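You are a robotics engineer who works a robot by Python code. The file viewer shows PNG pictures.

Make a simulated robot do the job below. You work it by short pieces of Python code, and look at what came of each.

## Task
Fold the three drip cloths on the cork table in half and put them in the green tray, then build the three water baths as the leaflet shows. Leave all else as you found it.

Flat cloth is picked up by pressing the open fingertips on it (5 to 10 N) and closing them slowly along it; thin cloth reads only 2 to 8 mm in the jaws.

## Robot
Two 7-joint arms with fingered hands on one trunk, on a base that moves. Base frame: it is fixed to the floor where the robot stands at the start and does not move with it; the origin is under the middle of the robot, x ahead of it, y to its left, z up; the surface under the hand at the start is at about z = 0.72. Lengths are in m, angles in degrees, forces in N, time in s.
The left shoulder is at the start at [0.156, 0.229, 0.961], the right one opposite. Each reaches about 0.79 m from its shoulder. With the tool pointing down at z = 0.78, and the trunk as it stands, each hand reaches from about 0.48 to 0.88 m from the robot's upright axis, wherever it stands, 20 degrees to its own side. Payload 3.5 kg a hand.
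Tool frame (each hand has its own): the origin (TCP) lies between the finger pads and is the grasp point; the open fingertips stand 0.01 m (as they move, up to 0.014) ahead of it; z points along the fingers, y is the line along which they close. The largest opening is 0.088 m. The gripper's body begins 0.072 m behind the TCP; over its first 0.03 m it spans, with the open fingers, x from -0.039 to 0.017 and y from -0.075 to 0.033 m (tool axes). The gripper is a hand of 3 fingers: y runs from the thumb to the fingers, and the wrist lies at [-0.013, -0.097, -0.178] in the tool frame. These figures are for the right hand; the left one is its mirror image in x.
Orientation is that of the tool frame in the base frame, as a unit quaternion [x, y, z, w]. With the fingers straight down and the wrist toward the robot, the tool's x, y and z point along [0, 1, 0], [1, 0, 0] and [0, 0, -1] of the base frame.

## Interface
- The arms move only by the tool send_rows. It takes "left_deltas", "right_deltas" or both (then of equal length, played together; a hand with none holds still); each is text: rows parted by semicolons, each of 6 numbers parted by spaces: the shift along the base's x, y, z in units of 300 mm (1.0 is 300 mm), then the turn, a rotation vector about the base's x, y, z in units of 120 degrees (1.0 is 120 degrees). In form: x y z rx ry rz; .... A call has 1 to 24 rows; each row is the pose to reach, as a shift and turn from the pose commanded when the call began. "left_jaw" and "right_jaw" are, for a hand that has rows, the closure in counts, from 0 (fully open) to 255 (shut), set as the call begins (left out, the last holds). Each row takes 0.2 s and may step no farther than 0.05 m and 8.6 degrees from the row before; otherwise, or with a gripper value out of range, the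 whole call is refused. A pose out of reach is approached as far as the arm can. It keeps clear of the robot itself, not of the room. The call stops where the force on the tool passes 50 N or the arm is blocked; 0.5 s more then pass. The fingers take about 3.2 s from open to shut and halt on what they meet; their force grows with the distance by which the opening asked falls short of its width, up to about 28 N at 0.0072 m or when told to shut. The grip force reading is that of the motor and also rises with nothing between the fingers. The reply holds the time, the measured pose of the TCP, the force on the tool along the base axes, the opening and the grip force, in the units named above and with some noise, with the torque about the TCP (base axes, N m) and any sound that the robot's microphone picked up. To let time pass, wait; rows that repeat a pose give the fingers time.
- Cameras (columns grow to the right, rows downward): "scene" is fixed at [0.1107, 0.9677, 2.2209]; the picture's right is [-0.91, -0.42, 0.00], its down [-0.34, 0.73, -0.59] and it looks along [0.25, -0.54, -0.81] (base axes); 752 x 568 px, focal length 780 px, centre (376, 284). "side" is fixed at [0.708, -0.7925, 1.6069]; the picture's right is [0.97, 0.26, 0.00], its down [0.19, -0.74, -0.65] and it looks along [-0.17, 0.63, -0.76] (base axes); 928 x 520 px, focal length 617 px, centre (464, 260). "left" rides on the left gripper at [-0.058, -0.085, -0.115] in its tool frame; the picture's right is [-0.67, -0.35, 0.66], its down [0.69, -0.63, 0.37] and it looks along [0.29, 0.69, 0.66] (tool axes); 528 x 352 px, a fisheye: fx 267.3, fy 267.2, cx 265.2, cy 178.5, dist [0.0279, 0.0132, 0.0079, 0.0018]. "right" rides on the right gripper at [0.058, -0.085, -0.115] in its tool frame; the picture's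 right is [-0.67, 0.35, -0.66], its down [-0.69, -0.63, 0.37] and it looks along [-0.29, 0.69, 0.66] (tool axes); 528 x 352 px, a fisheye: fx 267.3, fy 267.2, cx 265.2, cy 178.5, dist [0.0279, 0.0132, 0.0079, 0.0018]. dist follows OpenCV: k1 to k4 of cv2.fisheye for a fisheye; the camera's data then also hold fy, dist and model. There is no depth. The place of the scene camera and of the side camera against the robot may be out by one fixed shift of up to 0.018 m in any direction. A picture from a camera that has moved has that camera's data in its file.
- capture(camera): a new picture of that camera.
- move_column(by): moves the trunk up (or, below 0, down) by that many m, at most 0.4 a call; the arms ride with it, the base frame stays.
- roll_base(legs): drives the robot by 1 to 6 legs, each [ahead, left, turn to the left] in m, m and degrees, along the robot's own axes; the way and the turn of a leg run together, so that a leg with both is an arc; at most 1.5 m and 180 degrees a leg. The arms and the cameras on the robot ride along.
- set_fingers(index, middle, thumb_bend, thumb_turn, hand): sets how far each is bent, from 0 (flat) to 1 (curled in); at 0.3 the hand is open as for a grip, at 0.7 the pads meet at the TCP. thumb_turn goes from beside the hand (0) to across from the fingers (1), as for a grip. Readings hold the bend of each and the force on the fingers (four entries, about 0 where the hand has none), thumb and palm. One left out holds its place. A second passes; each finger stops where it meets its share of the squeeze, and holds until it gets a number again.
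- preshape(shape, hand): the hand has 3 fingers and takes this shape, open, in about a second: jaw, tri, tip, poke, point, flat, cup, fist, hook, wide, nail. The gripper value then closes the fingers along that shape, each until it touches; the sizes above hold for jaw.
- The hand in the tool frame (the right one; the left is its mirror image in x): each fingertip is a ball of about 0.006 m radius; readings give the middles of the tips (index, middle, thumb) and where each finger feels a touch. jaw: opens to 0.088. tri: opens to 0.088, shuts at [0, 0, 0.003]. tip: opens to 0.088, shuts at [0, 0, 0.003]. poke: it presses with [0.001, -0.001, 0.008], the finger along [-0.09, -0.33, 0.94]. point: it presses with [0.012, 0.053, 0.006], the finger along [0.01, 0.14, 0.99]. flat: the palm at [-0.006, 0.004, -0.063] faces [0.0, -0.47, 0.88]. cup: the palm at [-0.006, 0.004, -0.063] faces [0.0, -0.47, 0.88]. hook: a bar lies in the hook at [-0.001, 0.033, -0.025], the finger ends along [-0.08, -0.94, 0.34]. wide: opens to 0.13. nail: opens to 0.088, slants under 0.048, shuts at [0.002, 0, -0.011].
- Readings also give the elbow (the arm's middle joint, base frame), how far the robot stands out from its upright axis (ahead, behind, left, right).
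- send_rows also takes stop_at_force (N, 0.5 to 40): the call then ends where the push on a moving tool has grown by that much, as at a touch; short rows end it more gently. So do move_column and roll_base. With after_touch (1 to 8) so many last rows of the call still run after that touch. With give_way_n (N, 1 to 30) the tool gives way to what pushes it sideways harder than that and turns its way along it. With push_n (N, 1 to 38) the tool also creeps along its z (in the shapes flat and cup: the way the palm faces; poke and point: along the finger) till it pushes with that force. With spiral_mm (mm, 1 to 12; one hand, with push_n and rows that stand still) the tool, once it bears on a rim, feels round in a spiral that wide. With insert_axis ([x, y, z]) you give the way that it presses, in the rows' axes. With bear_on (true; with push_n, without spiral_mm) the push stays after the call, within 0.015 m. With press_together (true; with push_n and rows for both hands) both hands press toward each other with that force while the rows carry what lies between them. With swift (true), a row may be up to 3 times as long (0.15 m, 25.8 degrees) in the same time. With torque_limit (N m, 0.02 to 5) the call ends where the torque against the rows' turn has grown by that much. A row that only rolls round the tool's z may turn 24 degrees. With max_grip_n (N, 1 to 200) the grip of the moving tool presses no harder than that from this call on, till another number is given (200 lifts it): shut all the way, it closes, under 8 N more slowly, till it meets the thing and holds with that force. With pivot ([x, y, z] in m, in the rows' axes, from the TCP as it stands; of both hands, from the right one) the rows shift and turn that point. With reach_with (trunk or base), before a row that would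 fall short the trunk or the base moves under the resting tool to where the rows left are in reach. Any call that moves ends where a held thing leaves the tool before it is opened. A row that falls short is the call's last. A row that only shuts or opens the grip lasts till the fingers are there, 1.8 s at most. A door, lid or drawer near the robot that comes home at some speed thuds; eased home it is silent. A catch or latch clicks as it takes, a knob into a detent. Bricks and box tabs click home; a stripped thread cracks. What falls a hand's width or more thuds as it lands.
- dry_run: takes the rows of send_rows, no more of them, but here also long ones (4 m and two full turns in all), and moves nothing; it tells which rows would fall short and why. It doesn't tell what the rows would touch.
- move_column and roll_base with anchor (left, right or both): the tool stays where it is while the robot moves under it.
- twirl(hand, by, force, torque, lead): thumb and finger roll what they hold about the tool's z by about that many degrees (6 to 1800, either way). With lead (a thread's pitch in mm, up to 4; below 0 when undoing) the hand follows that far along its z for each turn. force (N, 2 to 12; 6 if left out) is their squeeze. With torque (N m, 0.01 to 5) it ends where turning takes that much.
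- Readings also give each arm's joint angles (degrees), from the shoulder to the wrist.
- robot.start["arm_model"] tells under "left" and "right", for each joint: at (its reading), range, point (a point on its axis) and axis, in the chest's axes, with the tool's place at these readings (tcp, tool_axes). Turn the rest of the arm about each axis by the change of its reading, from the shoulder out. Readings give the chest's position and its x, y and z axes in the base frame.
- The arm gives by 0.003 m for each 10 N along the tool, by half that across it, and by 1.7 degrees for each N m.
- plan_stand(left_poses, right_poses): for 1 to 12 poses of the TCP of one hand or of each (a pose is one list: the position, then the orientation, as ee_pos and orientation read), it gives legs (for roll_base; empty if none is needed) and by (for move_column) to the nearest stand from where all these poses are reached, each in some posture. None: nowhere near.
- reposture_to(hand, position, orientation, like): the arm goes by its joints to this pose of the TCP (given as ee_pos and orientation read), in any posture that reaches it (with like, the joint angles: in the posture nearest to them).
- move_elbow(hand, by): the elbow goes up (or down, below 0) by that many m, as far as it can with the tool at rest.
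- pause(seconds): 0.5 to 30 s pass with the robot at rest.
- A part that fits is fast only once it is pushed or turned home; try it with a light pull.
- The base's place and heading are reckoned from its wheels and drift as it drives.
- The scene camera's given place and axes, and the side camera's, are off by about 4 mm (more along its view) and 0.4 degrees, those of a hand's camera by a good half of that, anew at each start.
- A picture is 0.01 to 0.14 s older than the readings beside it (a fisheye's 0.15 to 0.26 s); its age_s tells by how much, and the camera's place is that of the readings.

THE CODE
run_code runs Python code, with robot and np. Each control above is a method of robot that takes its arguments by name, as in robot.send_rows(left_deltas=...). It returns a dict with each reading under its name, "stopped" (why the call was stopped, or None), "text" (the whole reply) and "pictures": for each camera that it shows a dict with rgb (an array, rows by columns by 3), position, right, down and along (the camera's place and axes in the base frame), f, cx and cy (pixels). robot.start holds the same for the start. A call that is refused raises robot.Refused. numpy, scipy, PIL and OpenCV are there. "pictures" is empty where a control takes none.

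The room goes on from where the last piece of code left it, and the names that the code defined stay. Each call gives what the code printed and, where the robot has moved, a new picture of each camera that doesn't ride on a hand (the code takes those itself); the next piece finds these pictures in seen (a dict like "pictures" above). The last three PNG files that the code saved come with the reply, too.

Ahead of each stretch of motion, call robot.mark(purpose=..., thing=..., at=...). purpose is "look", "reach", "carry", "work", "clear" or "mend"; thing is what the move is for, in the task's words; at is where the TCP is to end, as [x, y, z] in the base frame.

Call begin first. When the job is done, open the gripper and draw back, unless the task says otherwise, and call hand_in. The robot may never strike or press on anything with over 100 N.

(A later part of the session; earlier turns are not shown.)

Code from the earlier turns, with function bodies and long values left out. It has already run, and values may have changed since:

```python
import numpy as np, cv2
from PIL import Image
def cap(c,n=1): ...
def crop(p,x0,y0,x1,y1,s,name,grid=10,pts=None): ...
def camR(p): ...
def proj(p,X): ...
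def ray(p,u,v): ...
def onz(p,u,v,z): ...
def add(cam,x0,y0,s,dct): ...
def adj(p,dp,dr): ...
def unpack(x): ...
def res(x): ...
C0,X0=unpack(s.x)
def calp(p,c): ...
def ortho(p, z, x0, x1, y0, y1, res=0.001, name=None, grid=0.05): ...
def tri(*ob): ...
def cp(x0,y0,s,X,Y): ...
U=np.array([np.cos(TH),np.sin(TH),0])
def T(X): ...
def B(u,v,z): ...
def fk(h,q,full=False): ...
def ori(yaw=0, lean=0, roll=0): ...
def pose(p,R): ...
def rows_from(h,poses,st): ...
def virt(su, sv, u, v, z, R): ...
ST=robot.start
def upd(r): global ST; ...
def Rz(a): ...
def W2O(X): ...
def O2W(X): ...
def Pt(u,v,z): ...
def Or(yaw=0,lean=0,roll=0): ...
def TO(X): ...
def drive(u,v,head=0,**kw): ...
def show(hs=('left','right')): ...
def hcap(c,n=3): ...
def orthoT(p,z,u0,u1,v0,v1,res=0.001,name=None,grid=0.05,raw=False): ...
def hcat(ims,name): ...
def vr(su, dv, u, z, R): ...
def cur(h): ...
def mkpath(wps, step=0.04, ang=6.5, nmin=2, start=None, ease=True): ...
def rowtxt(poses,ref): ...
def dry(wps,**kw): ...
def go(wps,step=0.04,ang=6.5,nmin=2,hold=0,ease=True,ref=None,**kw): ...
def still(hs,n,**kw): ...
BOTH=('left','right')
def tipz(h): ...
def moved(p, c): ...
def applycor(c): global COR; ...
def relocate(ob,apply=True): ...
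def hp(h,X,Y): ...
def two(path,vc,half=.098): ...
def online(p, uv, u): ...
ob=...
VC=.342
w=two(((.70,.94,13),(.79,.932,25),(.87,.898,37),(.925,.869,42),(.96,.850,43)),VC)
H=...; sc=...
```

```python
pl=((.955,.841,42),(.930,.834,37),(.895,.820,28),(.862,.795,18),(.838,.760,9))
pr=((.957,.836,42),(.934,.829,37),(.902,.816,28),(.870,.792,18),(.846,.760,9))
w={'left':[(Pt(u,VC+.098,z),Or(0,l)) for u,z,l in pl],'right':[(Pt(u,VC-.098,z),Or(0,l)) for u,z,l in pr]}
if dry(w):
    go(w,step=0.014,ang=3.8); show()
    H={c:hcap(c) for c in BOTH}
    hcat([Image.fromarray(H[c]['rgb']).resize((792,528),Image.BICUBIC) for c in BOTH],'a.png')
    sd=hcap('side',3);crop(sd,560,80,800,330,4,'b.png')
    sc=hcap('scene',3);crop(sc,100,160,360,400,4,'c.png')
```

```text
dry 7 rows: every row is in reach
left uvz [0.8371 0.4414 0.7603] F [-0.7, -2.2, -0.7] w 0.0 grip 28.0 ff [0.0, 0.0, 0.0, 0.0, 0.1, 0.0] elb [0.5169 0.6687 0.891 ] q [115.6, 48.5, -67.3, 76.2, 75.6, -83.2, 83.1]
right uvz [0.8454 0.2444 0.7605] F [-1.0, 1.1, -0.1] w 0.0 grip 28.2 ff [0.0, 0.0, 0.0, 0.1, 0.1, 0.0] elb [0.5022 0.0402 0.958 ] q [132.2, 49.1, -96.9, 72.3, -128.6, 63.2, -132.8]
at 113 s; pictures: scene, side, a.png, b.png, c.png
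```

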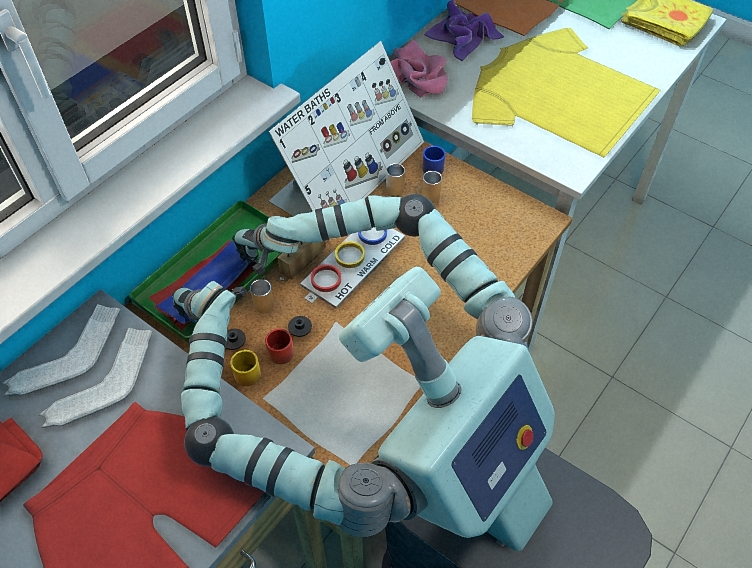

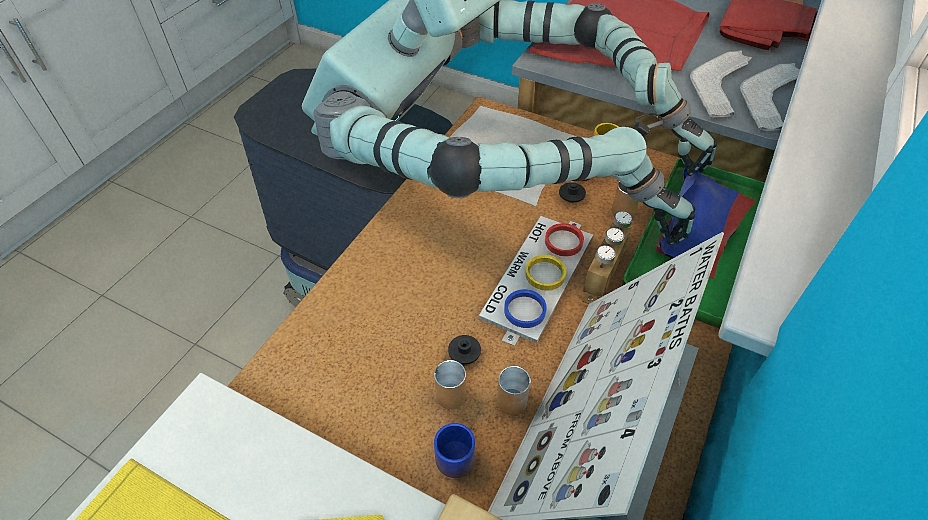

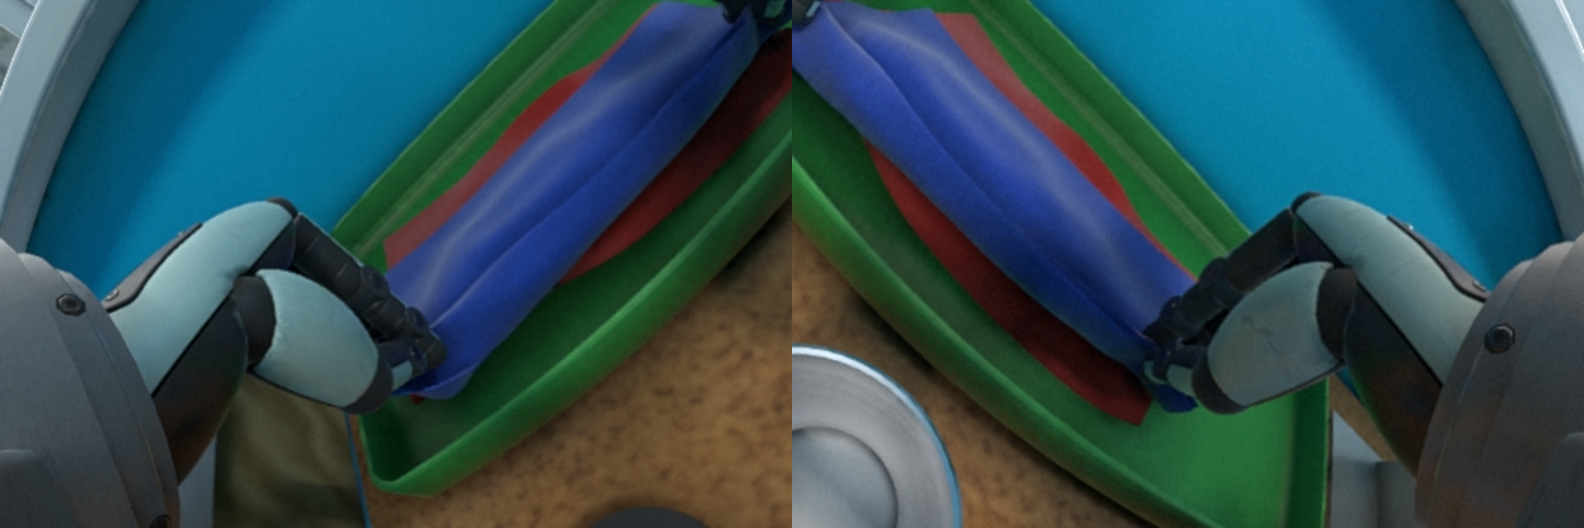

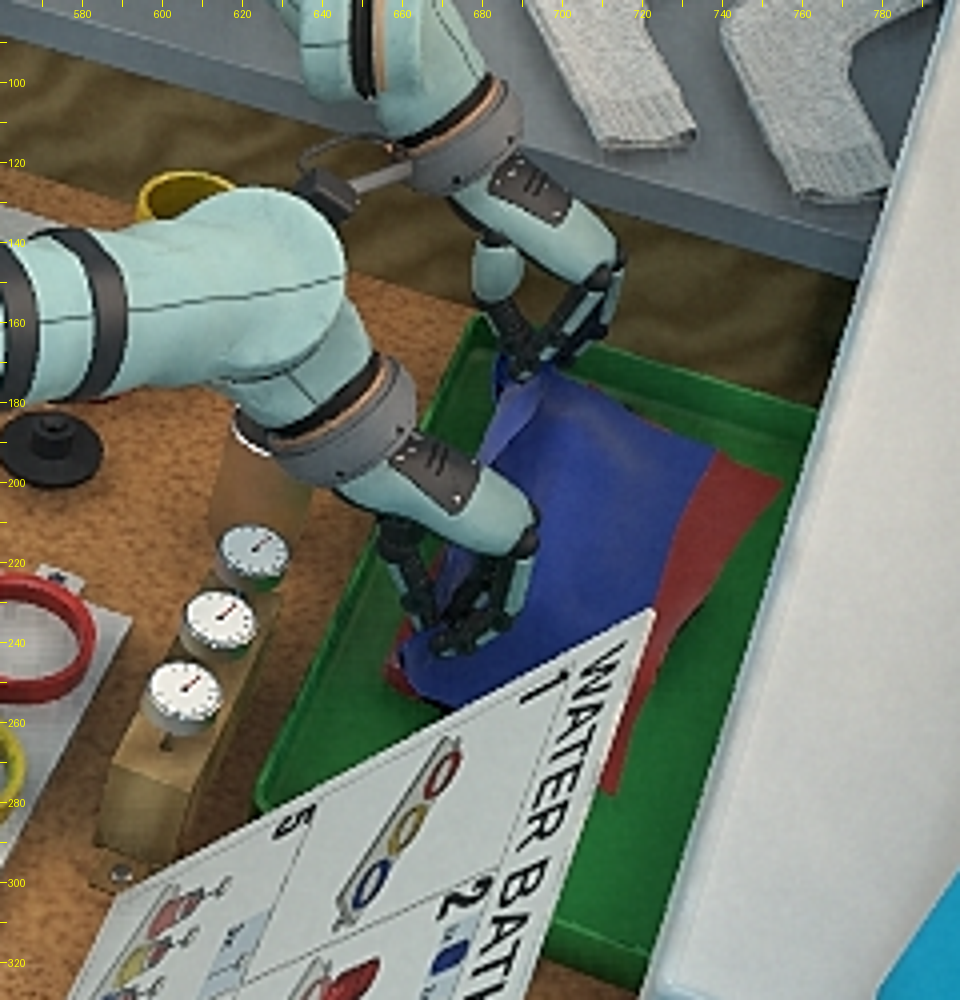

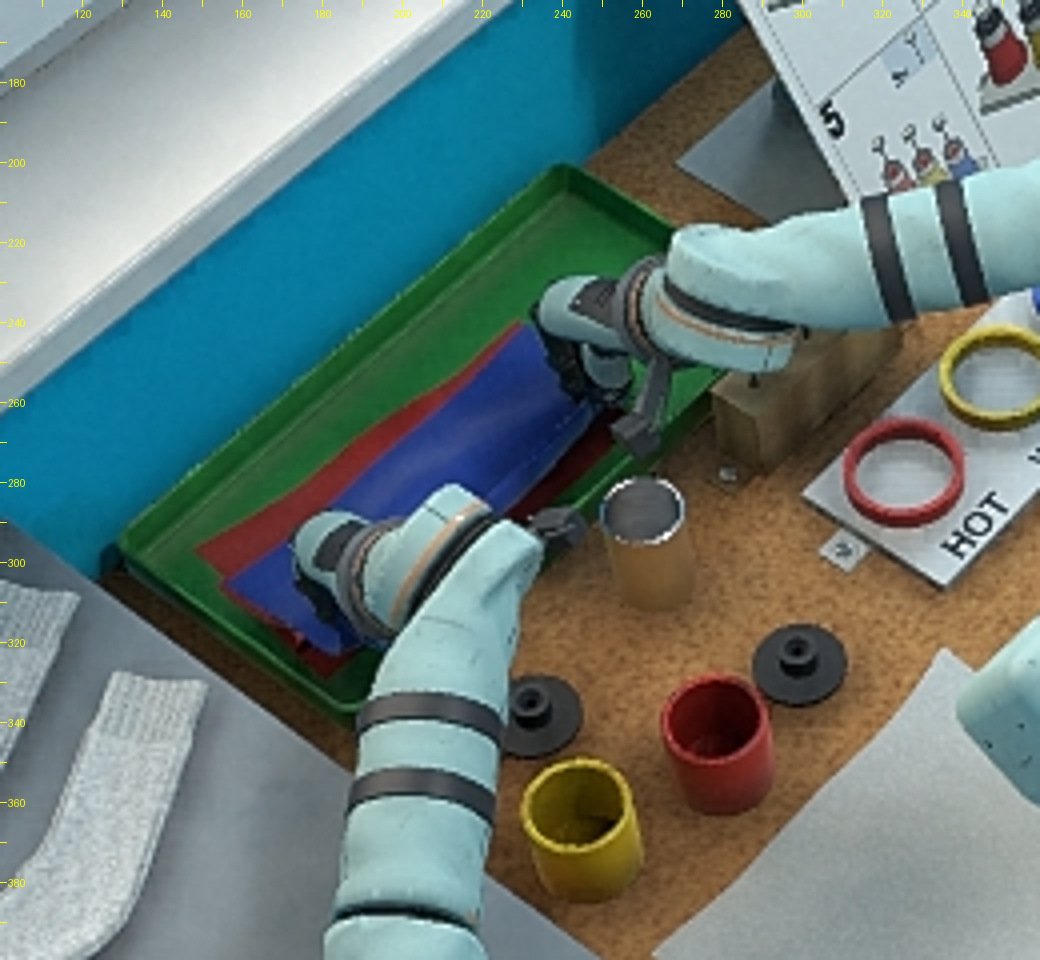

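```python
robot.mark(purpose='clear',thing='blue drip cloth',at=Pt(.60,VC-.098,.87).tolist())
w={'left':[(Pt(.839,VC+.098,.768),Or(0,7))],'right':[(Pt(.846,VC-.098,.768),Or(0,7))]}
go(w,nmin=9,left_jaw=80,right_jaw=80); show()
H={c:hcap(c) for c in BOTH}
hcat([Image.fromarray(H[c]['rgb']).resize((792,528),Image.BICUBIC) for c in BOTH],'a.png')
sd=hcap('side',3); sc=hcap('scene',3)
hcat([orthoT(p,.734,.77,1.01,.17,.52,.0005,grid=.02) for p in (H['left'],H['right'])],'b.png')
crop(sd,620,120,780,300,6,'c.png')
```

```text
left uvz [0.8389 0.44   0.7683] F [-0.5, -0.4, 0.1] w 0.0592 grip 0.0 ff [0.1, 0.0, 0.0, 0.0, 0.0, 0.0] elb [0.5197 0.6592 0.897 ] q [117.2, 47.0, -66.8, 72.4, 79.5, -85.2, 80.4]
right uvz [0.8453 0.2438 0.7683] F [-0.3, -0.4, -1.7] w 0.0588 grip 0.1 ff [0.1, 0.0, 0.0, 0.0, 0.0, 0.0] elb [0.503  0.0464 0.962 ] q [133.2, 48.1, -96.6, 69.1, -124.3, 65.2, -138.3]
at 115 s; pictures: scene, side, a.png, b.png, c.png
```

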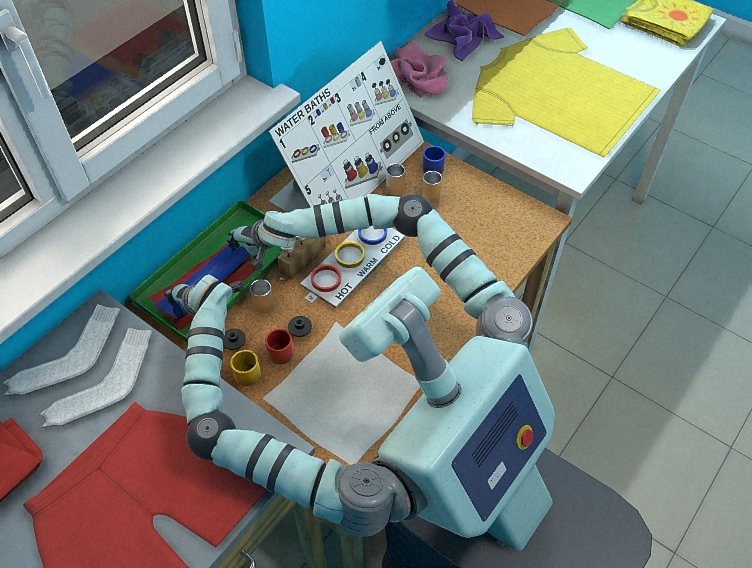

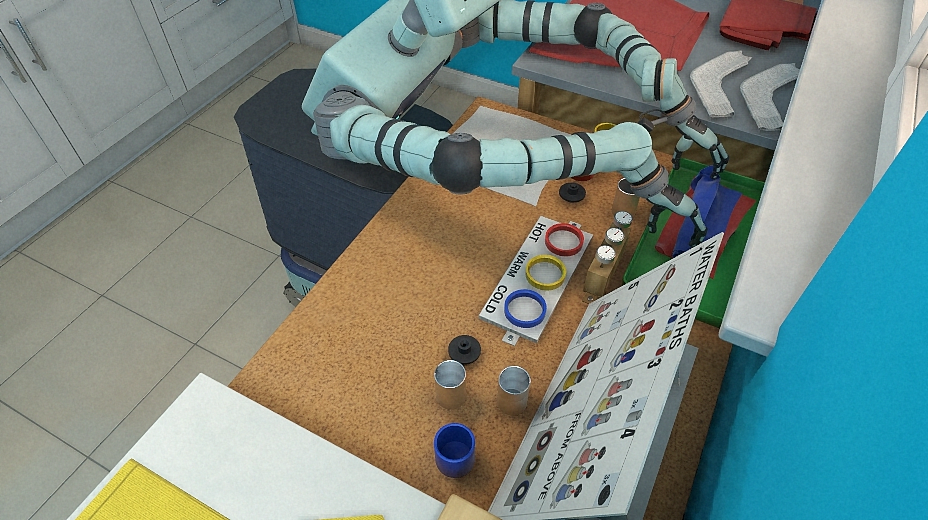

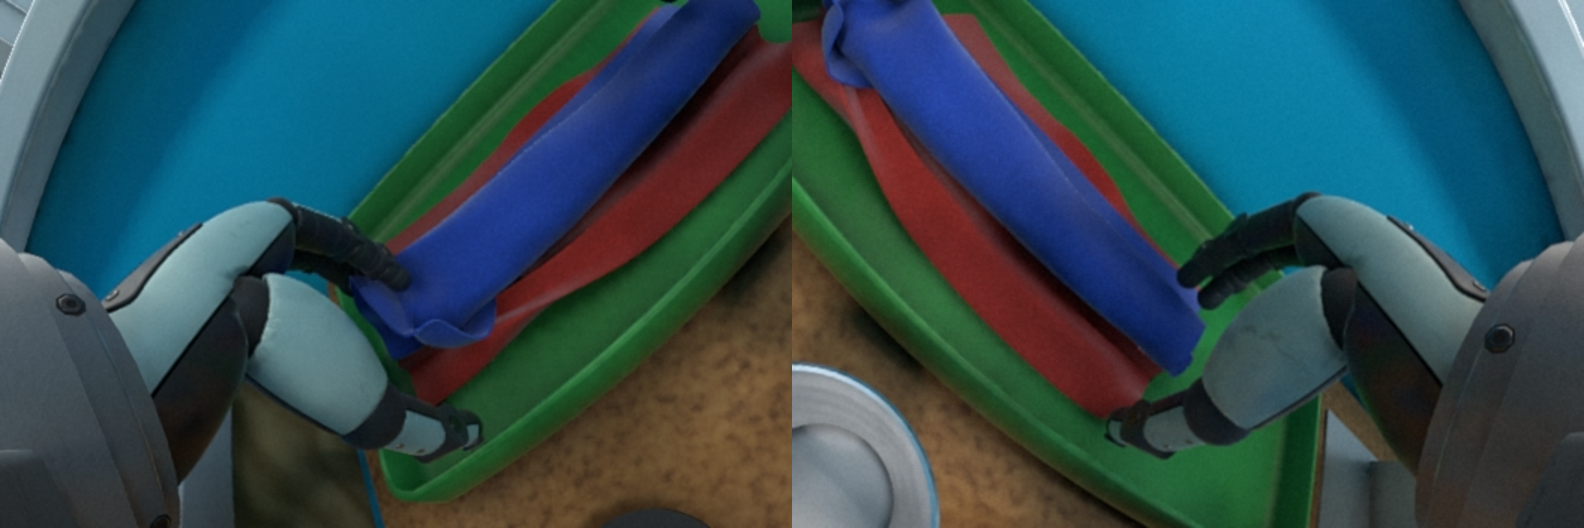

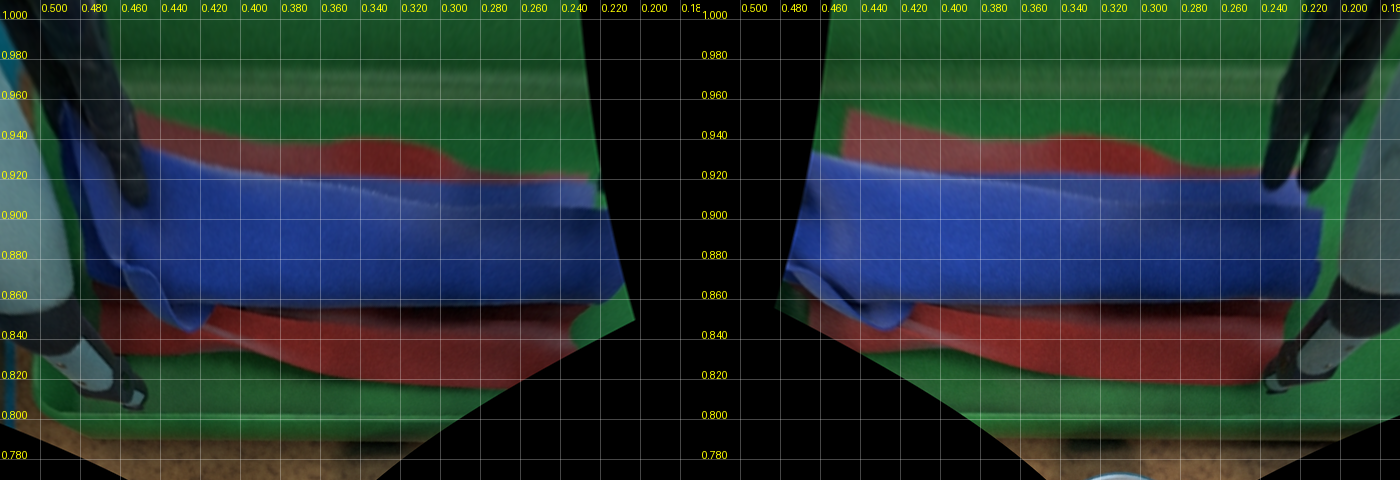

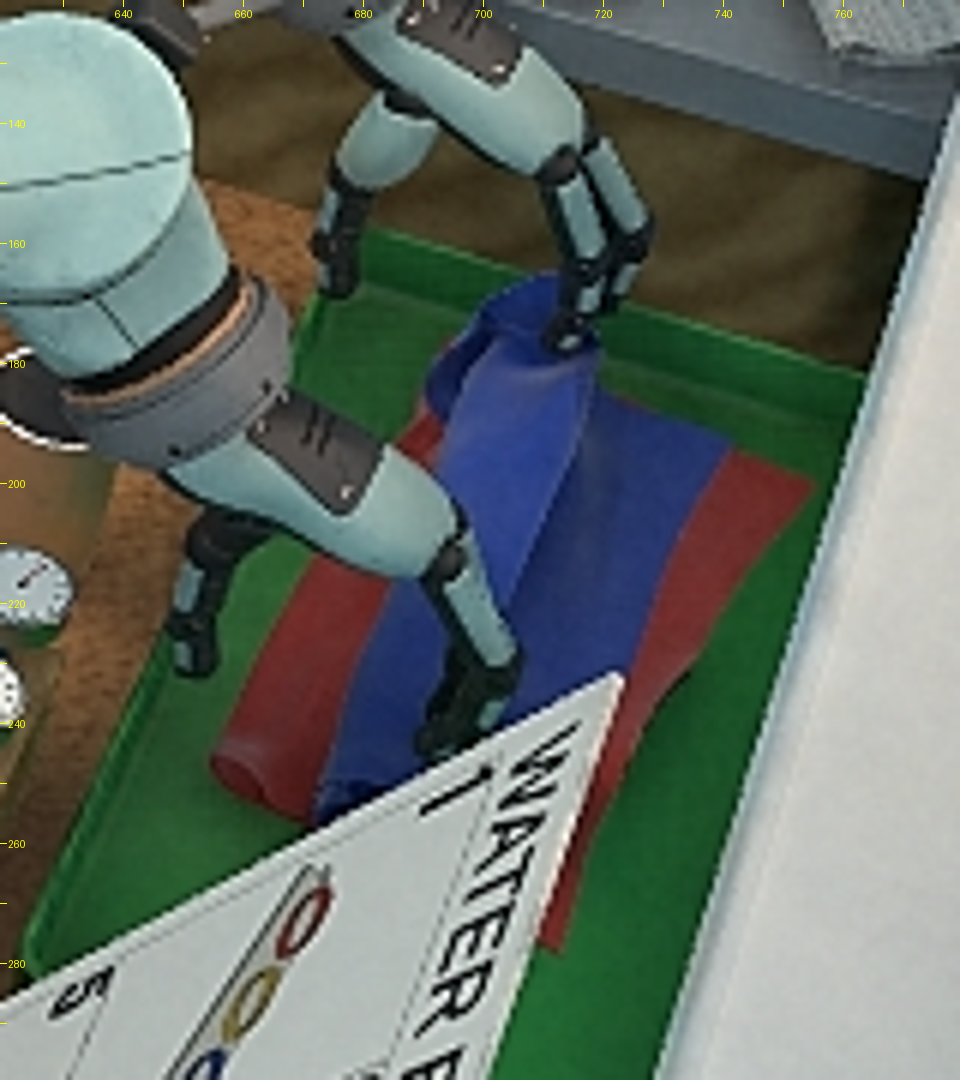

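```python
H={c:hcap(c,6) for c in BOTH}; sd=hcap('side',6); sc=hcap('scene',6)
def gam(p,g=.7): q=dict(p); q['rgb']=(255*(p['rgb']/255.)**g).astype(np.uint8); return q
crop(gam(H['left']),190,120,370,280,6,'a.png')
hcat([crop(gam(sd),680,140,750,220,9,'t.png'),crop(gam(H['right']),0,0,80,80,9,'t.png')],'b.png')
crop(gam(sc),140,225,270,335,8,'c.png')
print(tipz('left'),tipz('right'),ST['left_bend'])
```

```text
[[0.875  0.4354 0.7698]
 [0.8749 0.4494 0.7709]
 [0.8021 0.4404 0.7623]] [[0.8809 0.2489 0.7697]
 [0.8818 0.2345 0.7699]
 [0.8095 0.2439 0.7617]] [0.43, 0.43, 0.43, 0.99]
at 115 s; pictures: t.png, b.png, c.png
```

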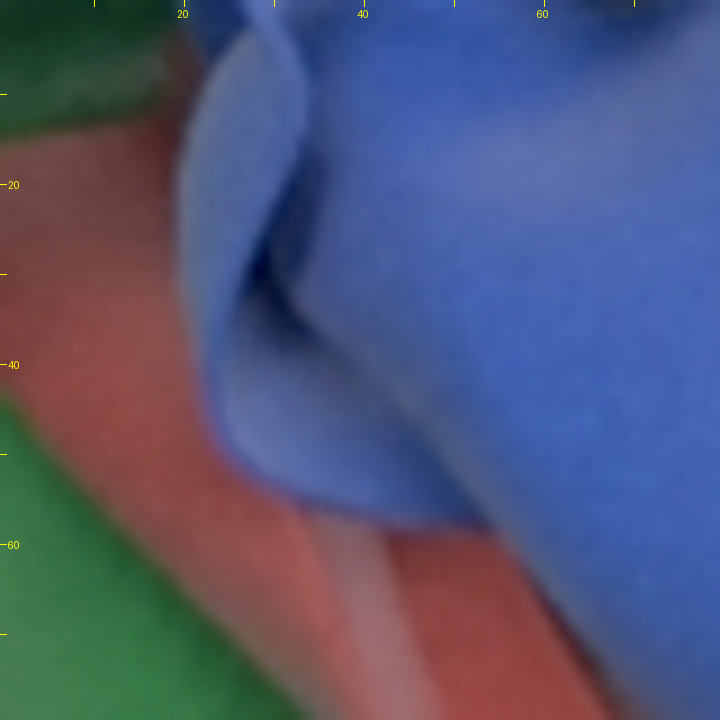

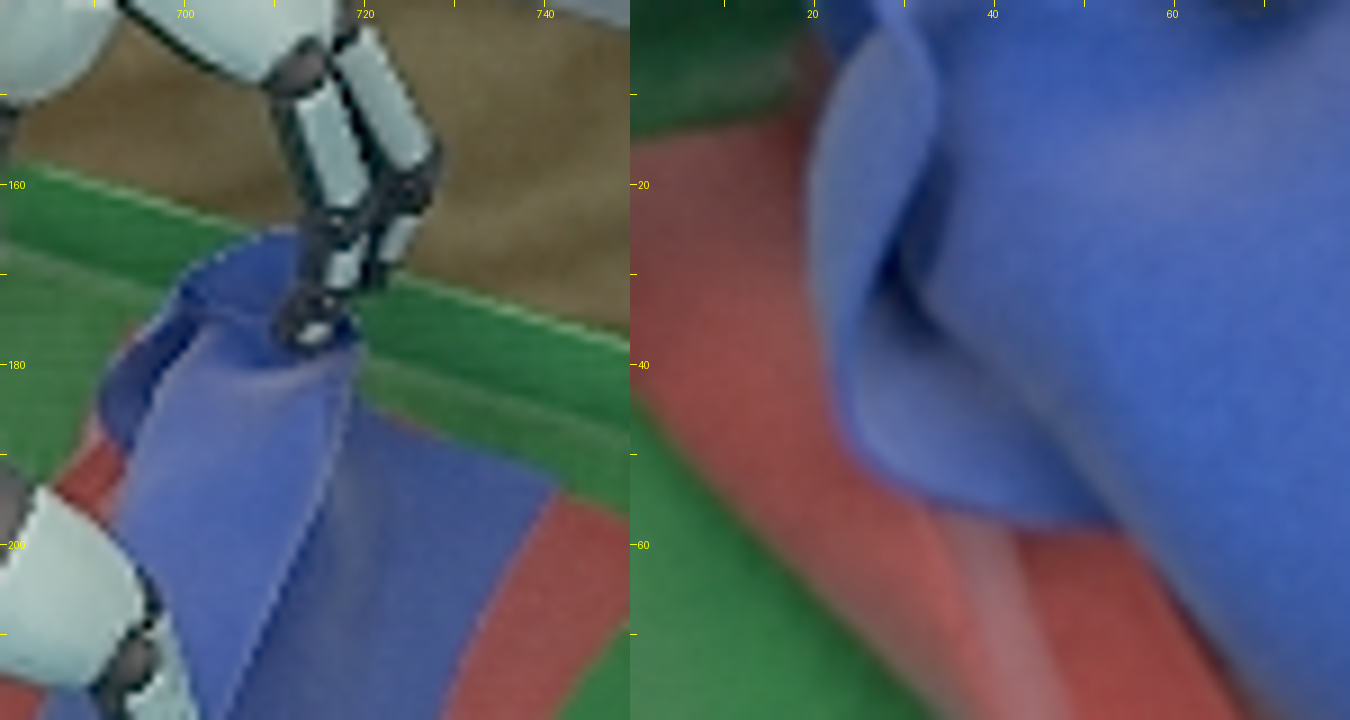

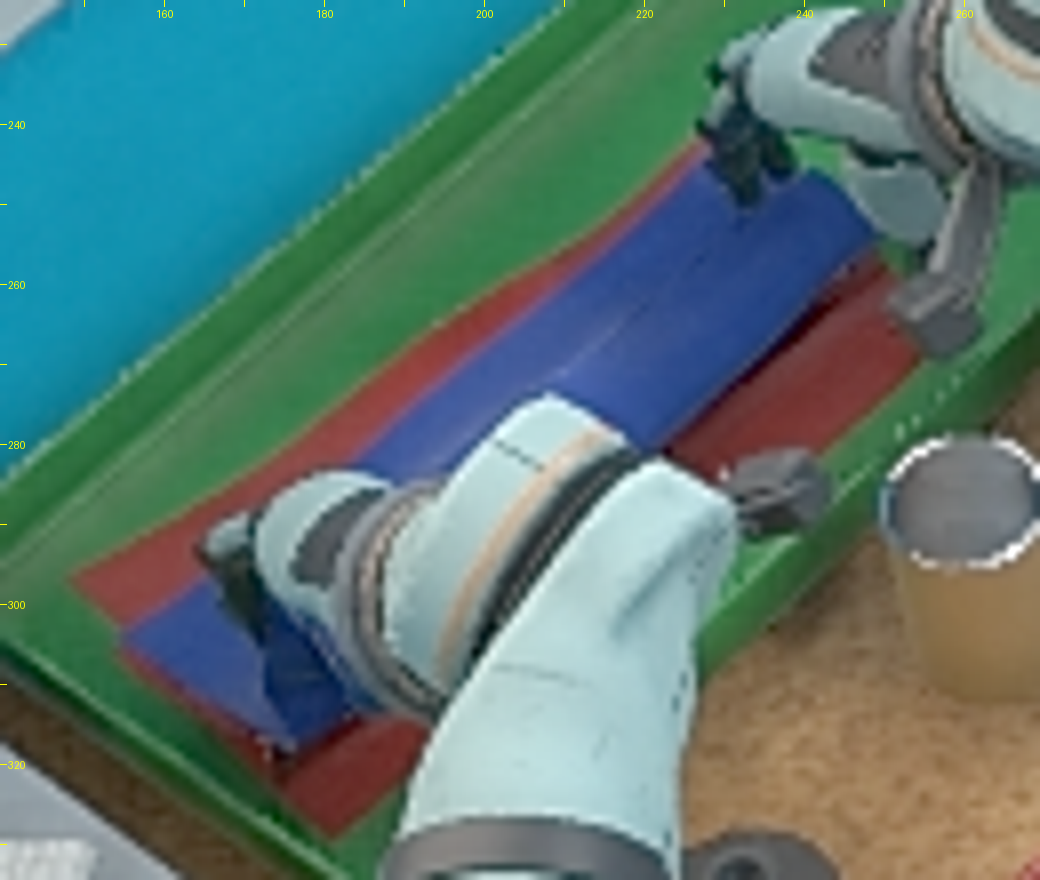

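View /workdir/runs/start0/a.png

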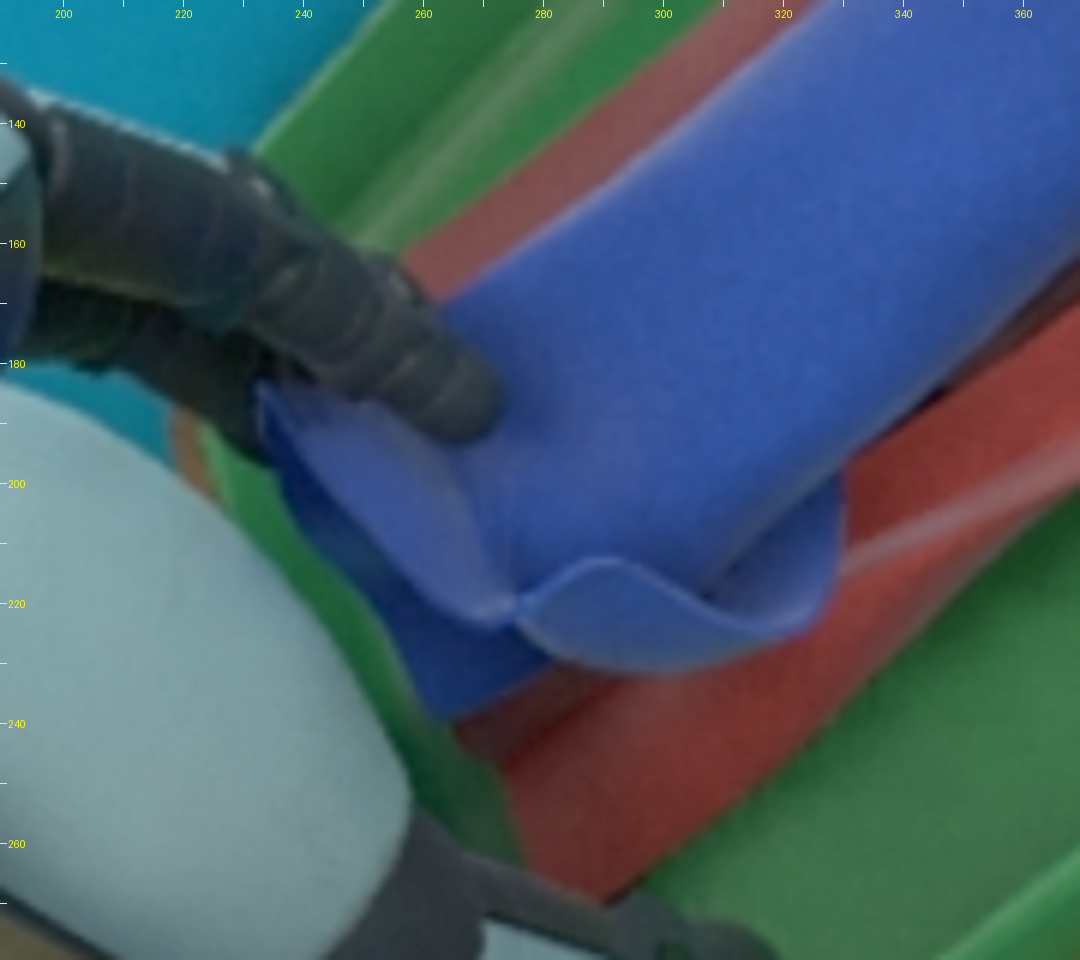

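```python
w1={'left':[(Pt(.855,.440,.785),Or(-2,10)),(Pt(.878,.438,.797),Or(-5,15))]}
w2={'left':[(Pt(.91,.432,.825),Or(-12,27)),(Pt(.94,.425,.848),Or(-18,36))]}
if dry({'left':w1['left']+w2['left']}):
    robot.mark(purpose='mend',thing='blue drip cloth',at=Pt(.94,.425,.848).tolist())
    go(w1,nmin=12,left_jaw=255,max_grip_n=9); show(['left']); print(ST['left_fingertips'])
    H={c:hcap(c) for c in BOTH}
    hcat([Image.fromarray(gam(H[c])['rgb']).resize((792,528),Image.BICUBIC) for c in BOTH],'a.png')
    sd=hcap('side',3); sc=hcap('scene',3); crop(gam(sd),620,120,780,300,6,'b.png'); crop(gam(sc),140,225,270,335,8,'c.png')
```

```text
dry 7 rows: every row is in reach
left uvz [0.878  0.4381 0.7965] F [-0.7, 0.2, 0.4] w 0.0 grip 6.9 ff [0.0, 0.0, 0.0, 0.1, 0.0, 0.0] elb [0.5216 0.6493 0.902 ] q [118.5, 45.4, -66.4, 65.3, 72.7, -73.2, 69.2]
[[-0.005, 0.0024, 0.0022], [0.0106, 0.0008, 0.0052], [0.0003, -0.0082, 0.0038]]
at 120 s; pictures: scene, side, a.png, b.png, c.png
```

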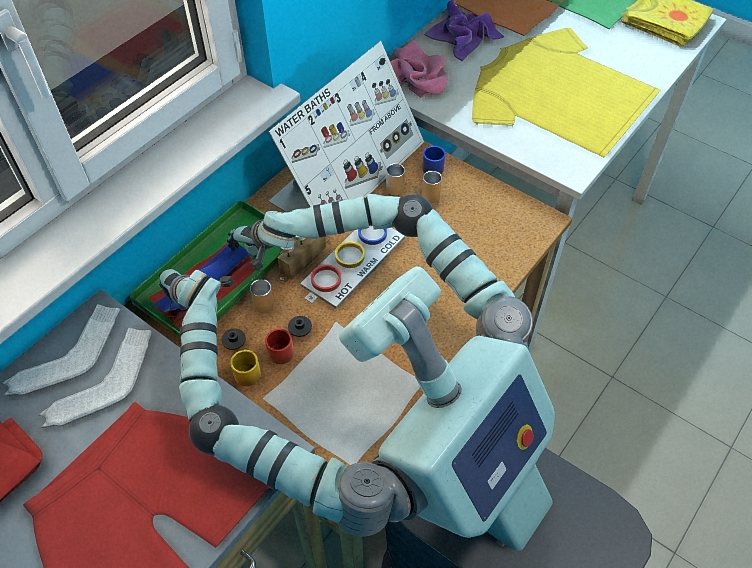

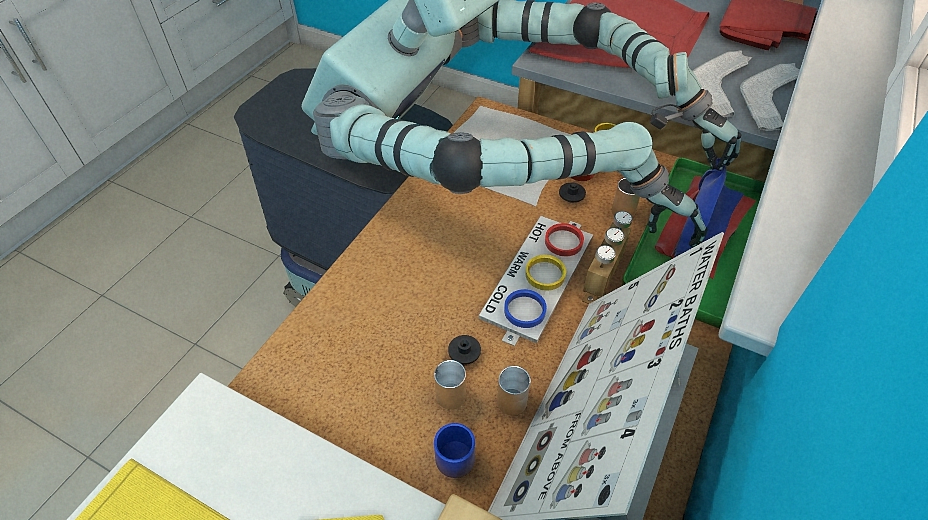

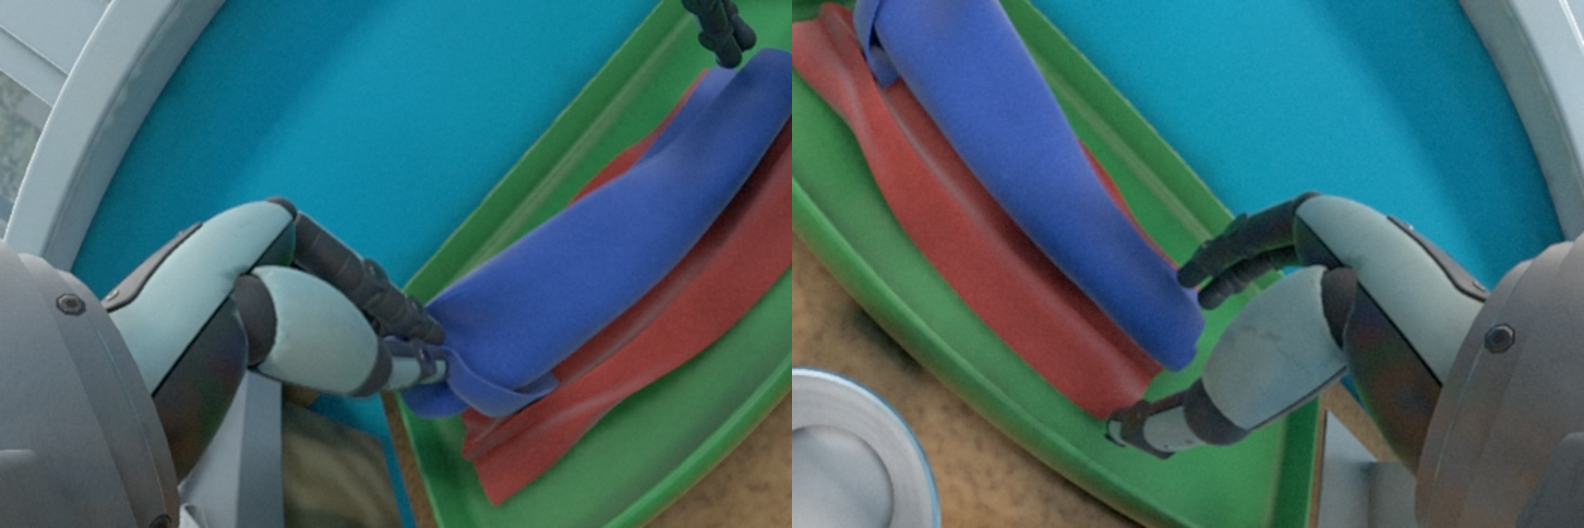

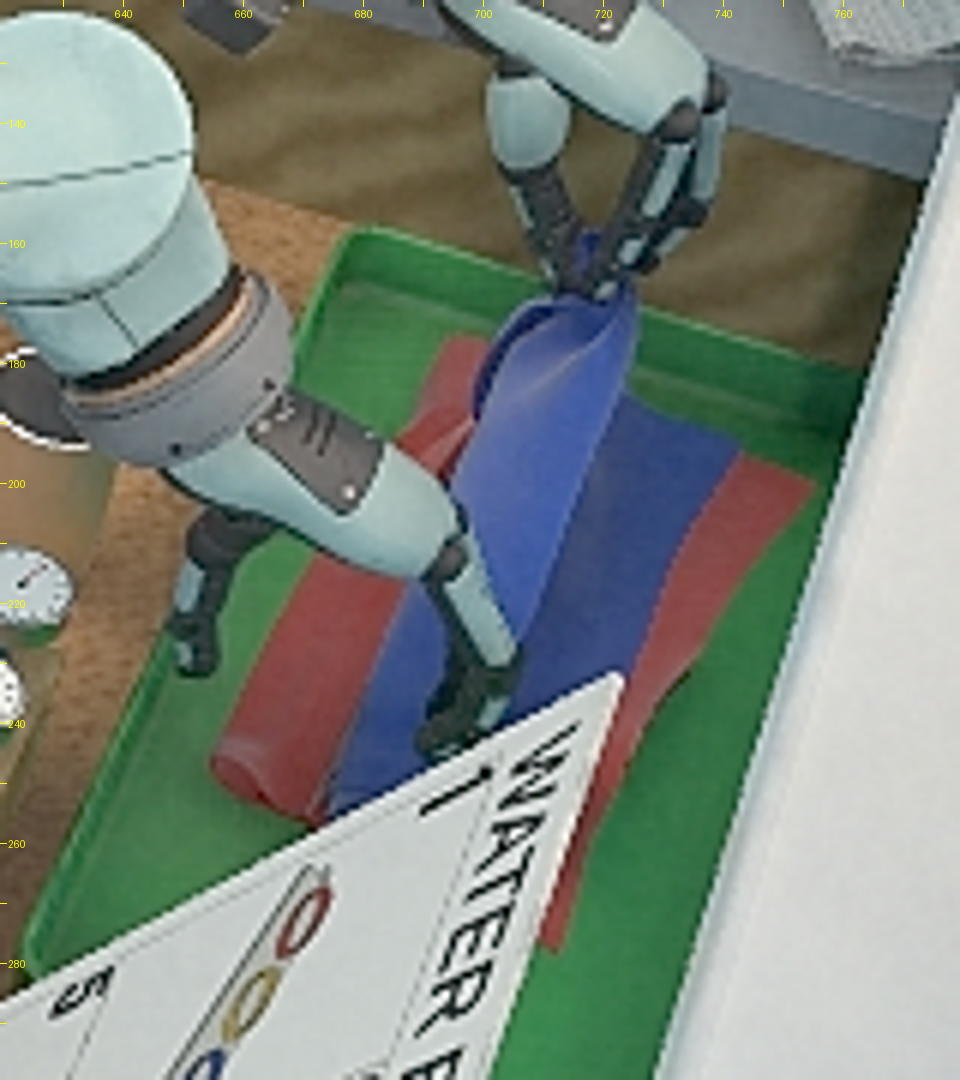

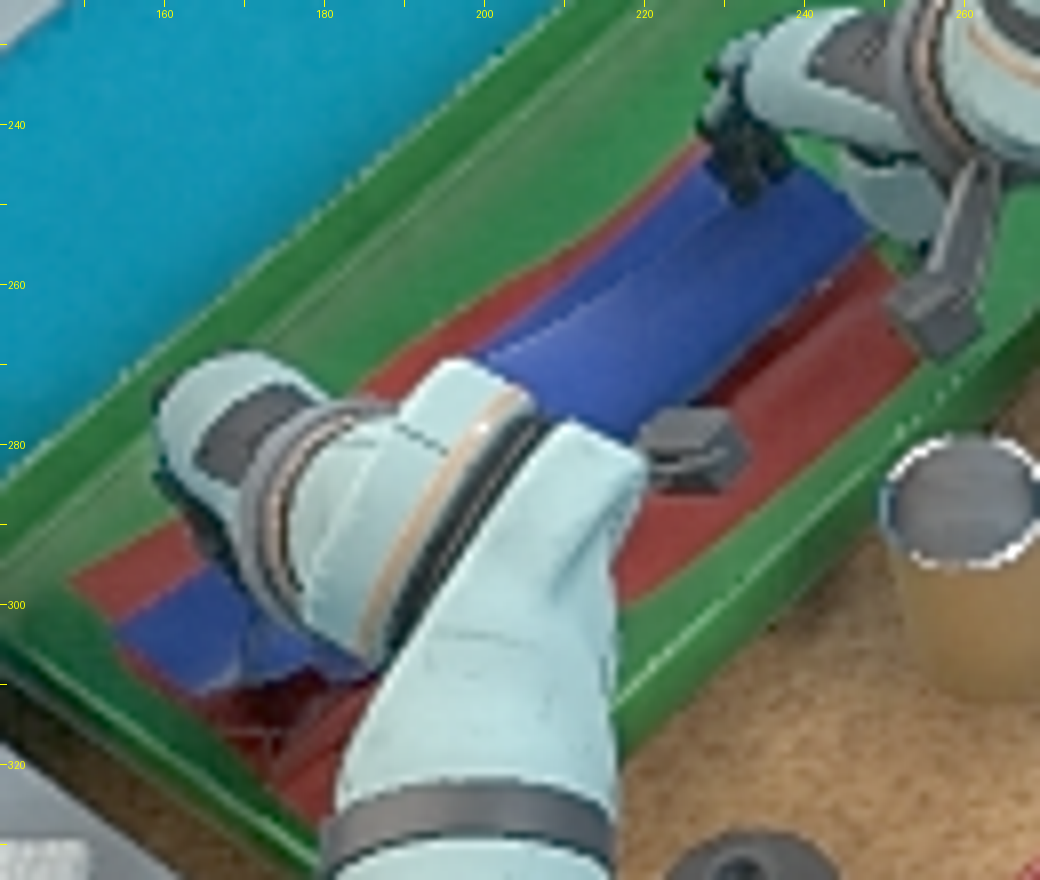

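```python
go(w2,step=0.014,ang=4); show(['left']); print(ST['left_fingertips'])
def look3(g=.7):
    global H,sd,sc
    H={c:hcap(c) for c in BOTH}
    hcat([Image.fromarray(gam(H[c],g)['rgb']).resize((792,528),Image.BICUBIC) for c in BOTH],'a.png')
    sd=hcap('side',3); sc=hcap('scene',3); crop(gam(sd,g),620,120,790,310,5,'b.png'); crop(gam(sc,g),125,200,285,345,6,'c.png')
look3()
```

```text
left uvz [0.9402 0.4243 0.8481] F [-1.4, -1.3, -0.3] w 0.0 grip 9.6 ff [0.1, 0.0, 0.0, 0.0, 0.0, 0.1] elb [0.5235 0.6446 0.891 ] q [116.5, 43.8, -62.9, 55.6, 57.6, -38.4, 47.9]
[[-0.0025, 0.0008, 0.0032], [0.0086, -0.0001, 0.0036], [0.0009, -0.0077, 0.0031]]
at 128 s; pictures: scene, side, a.png, b.png, c.png
```

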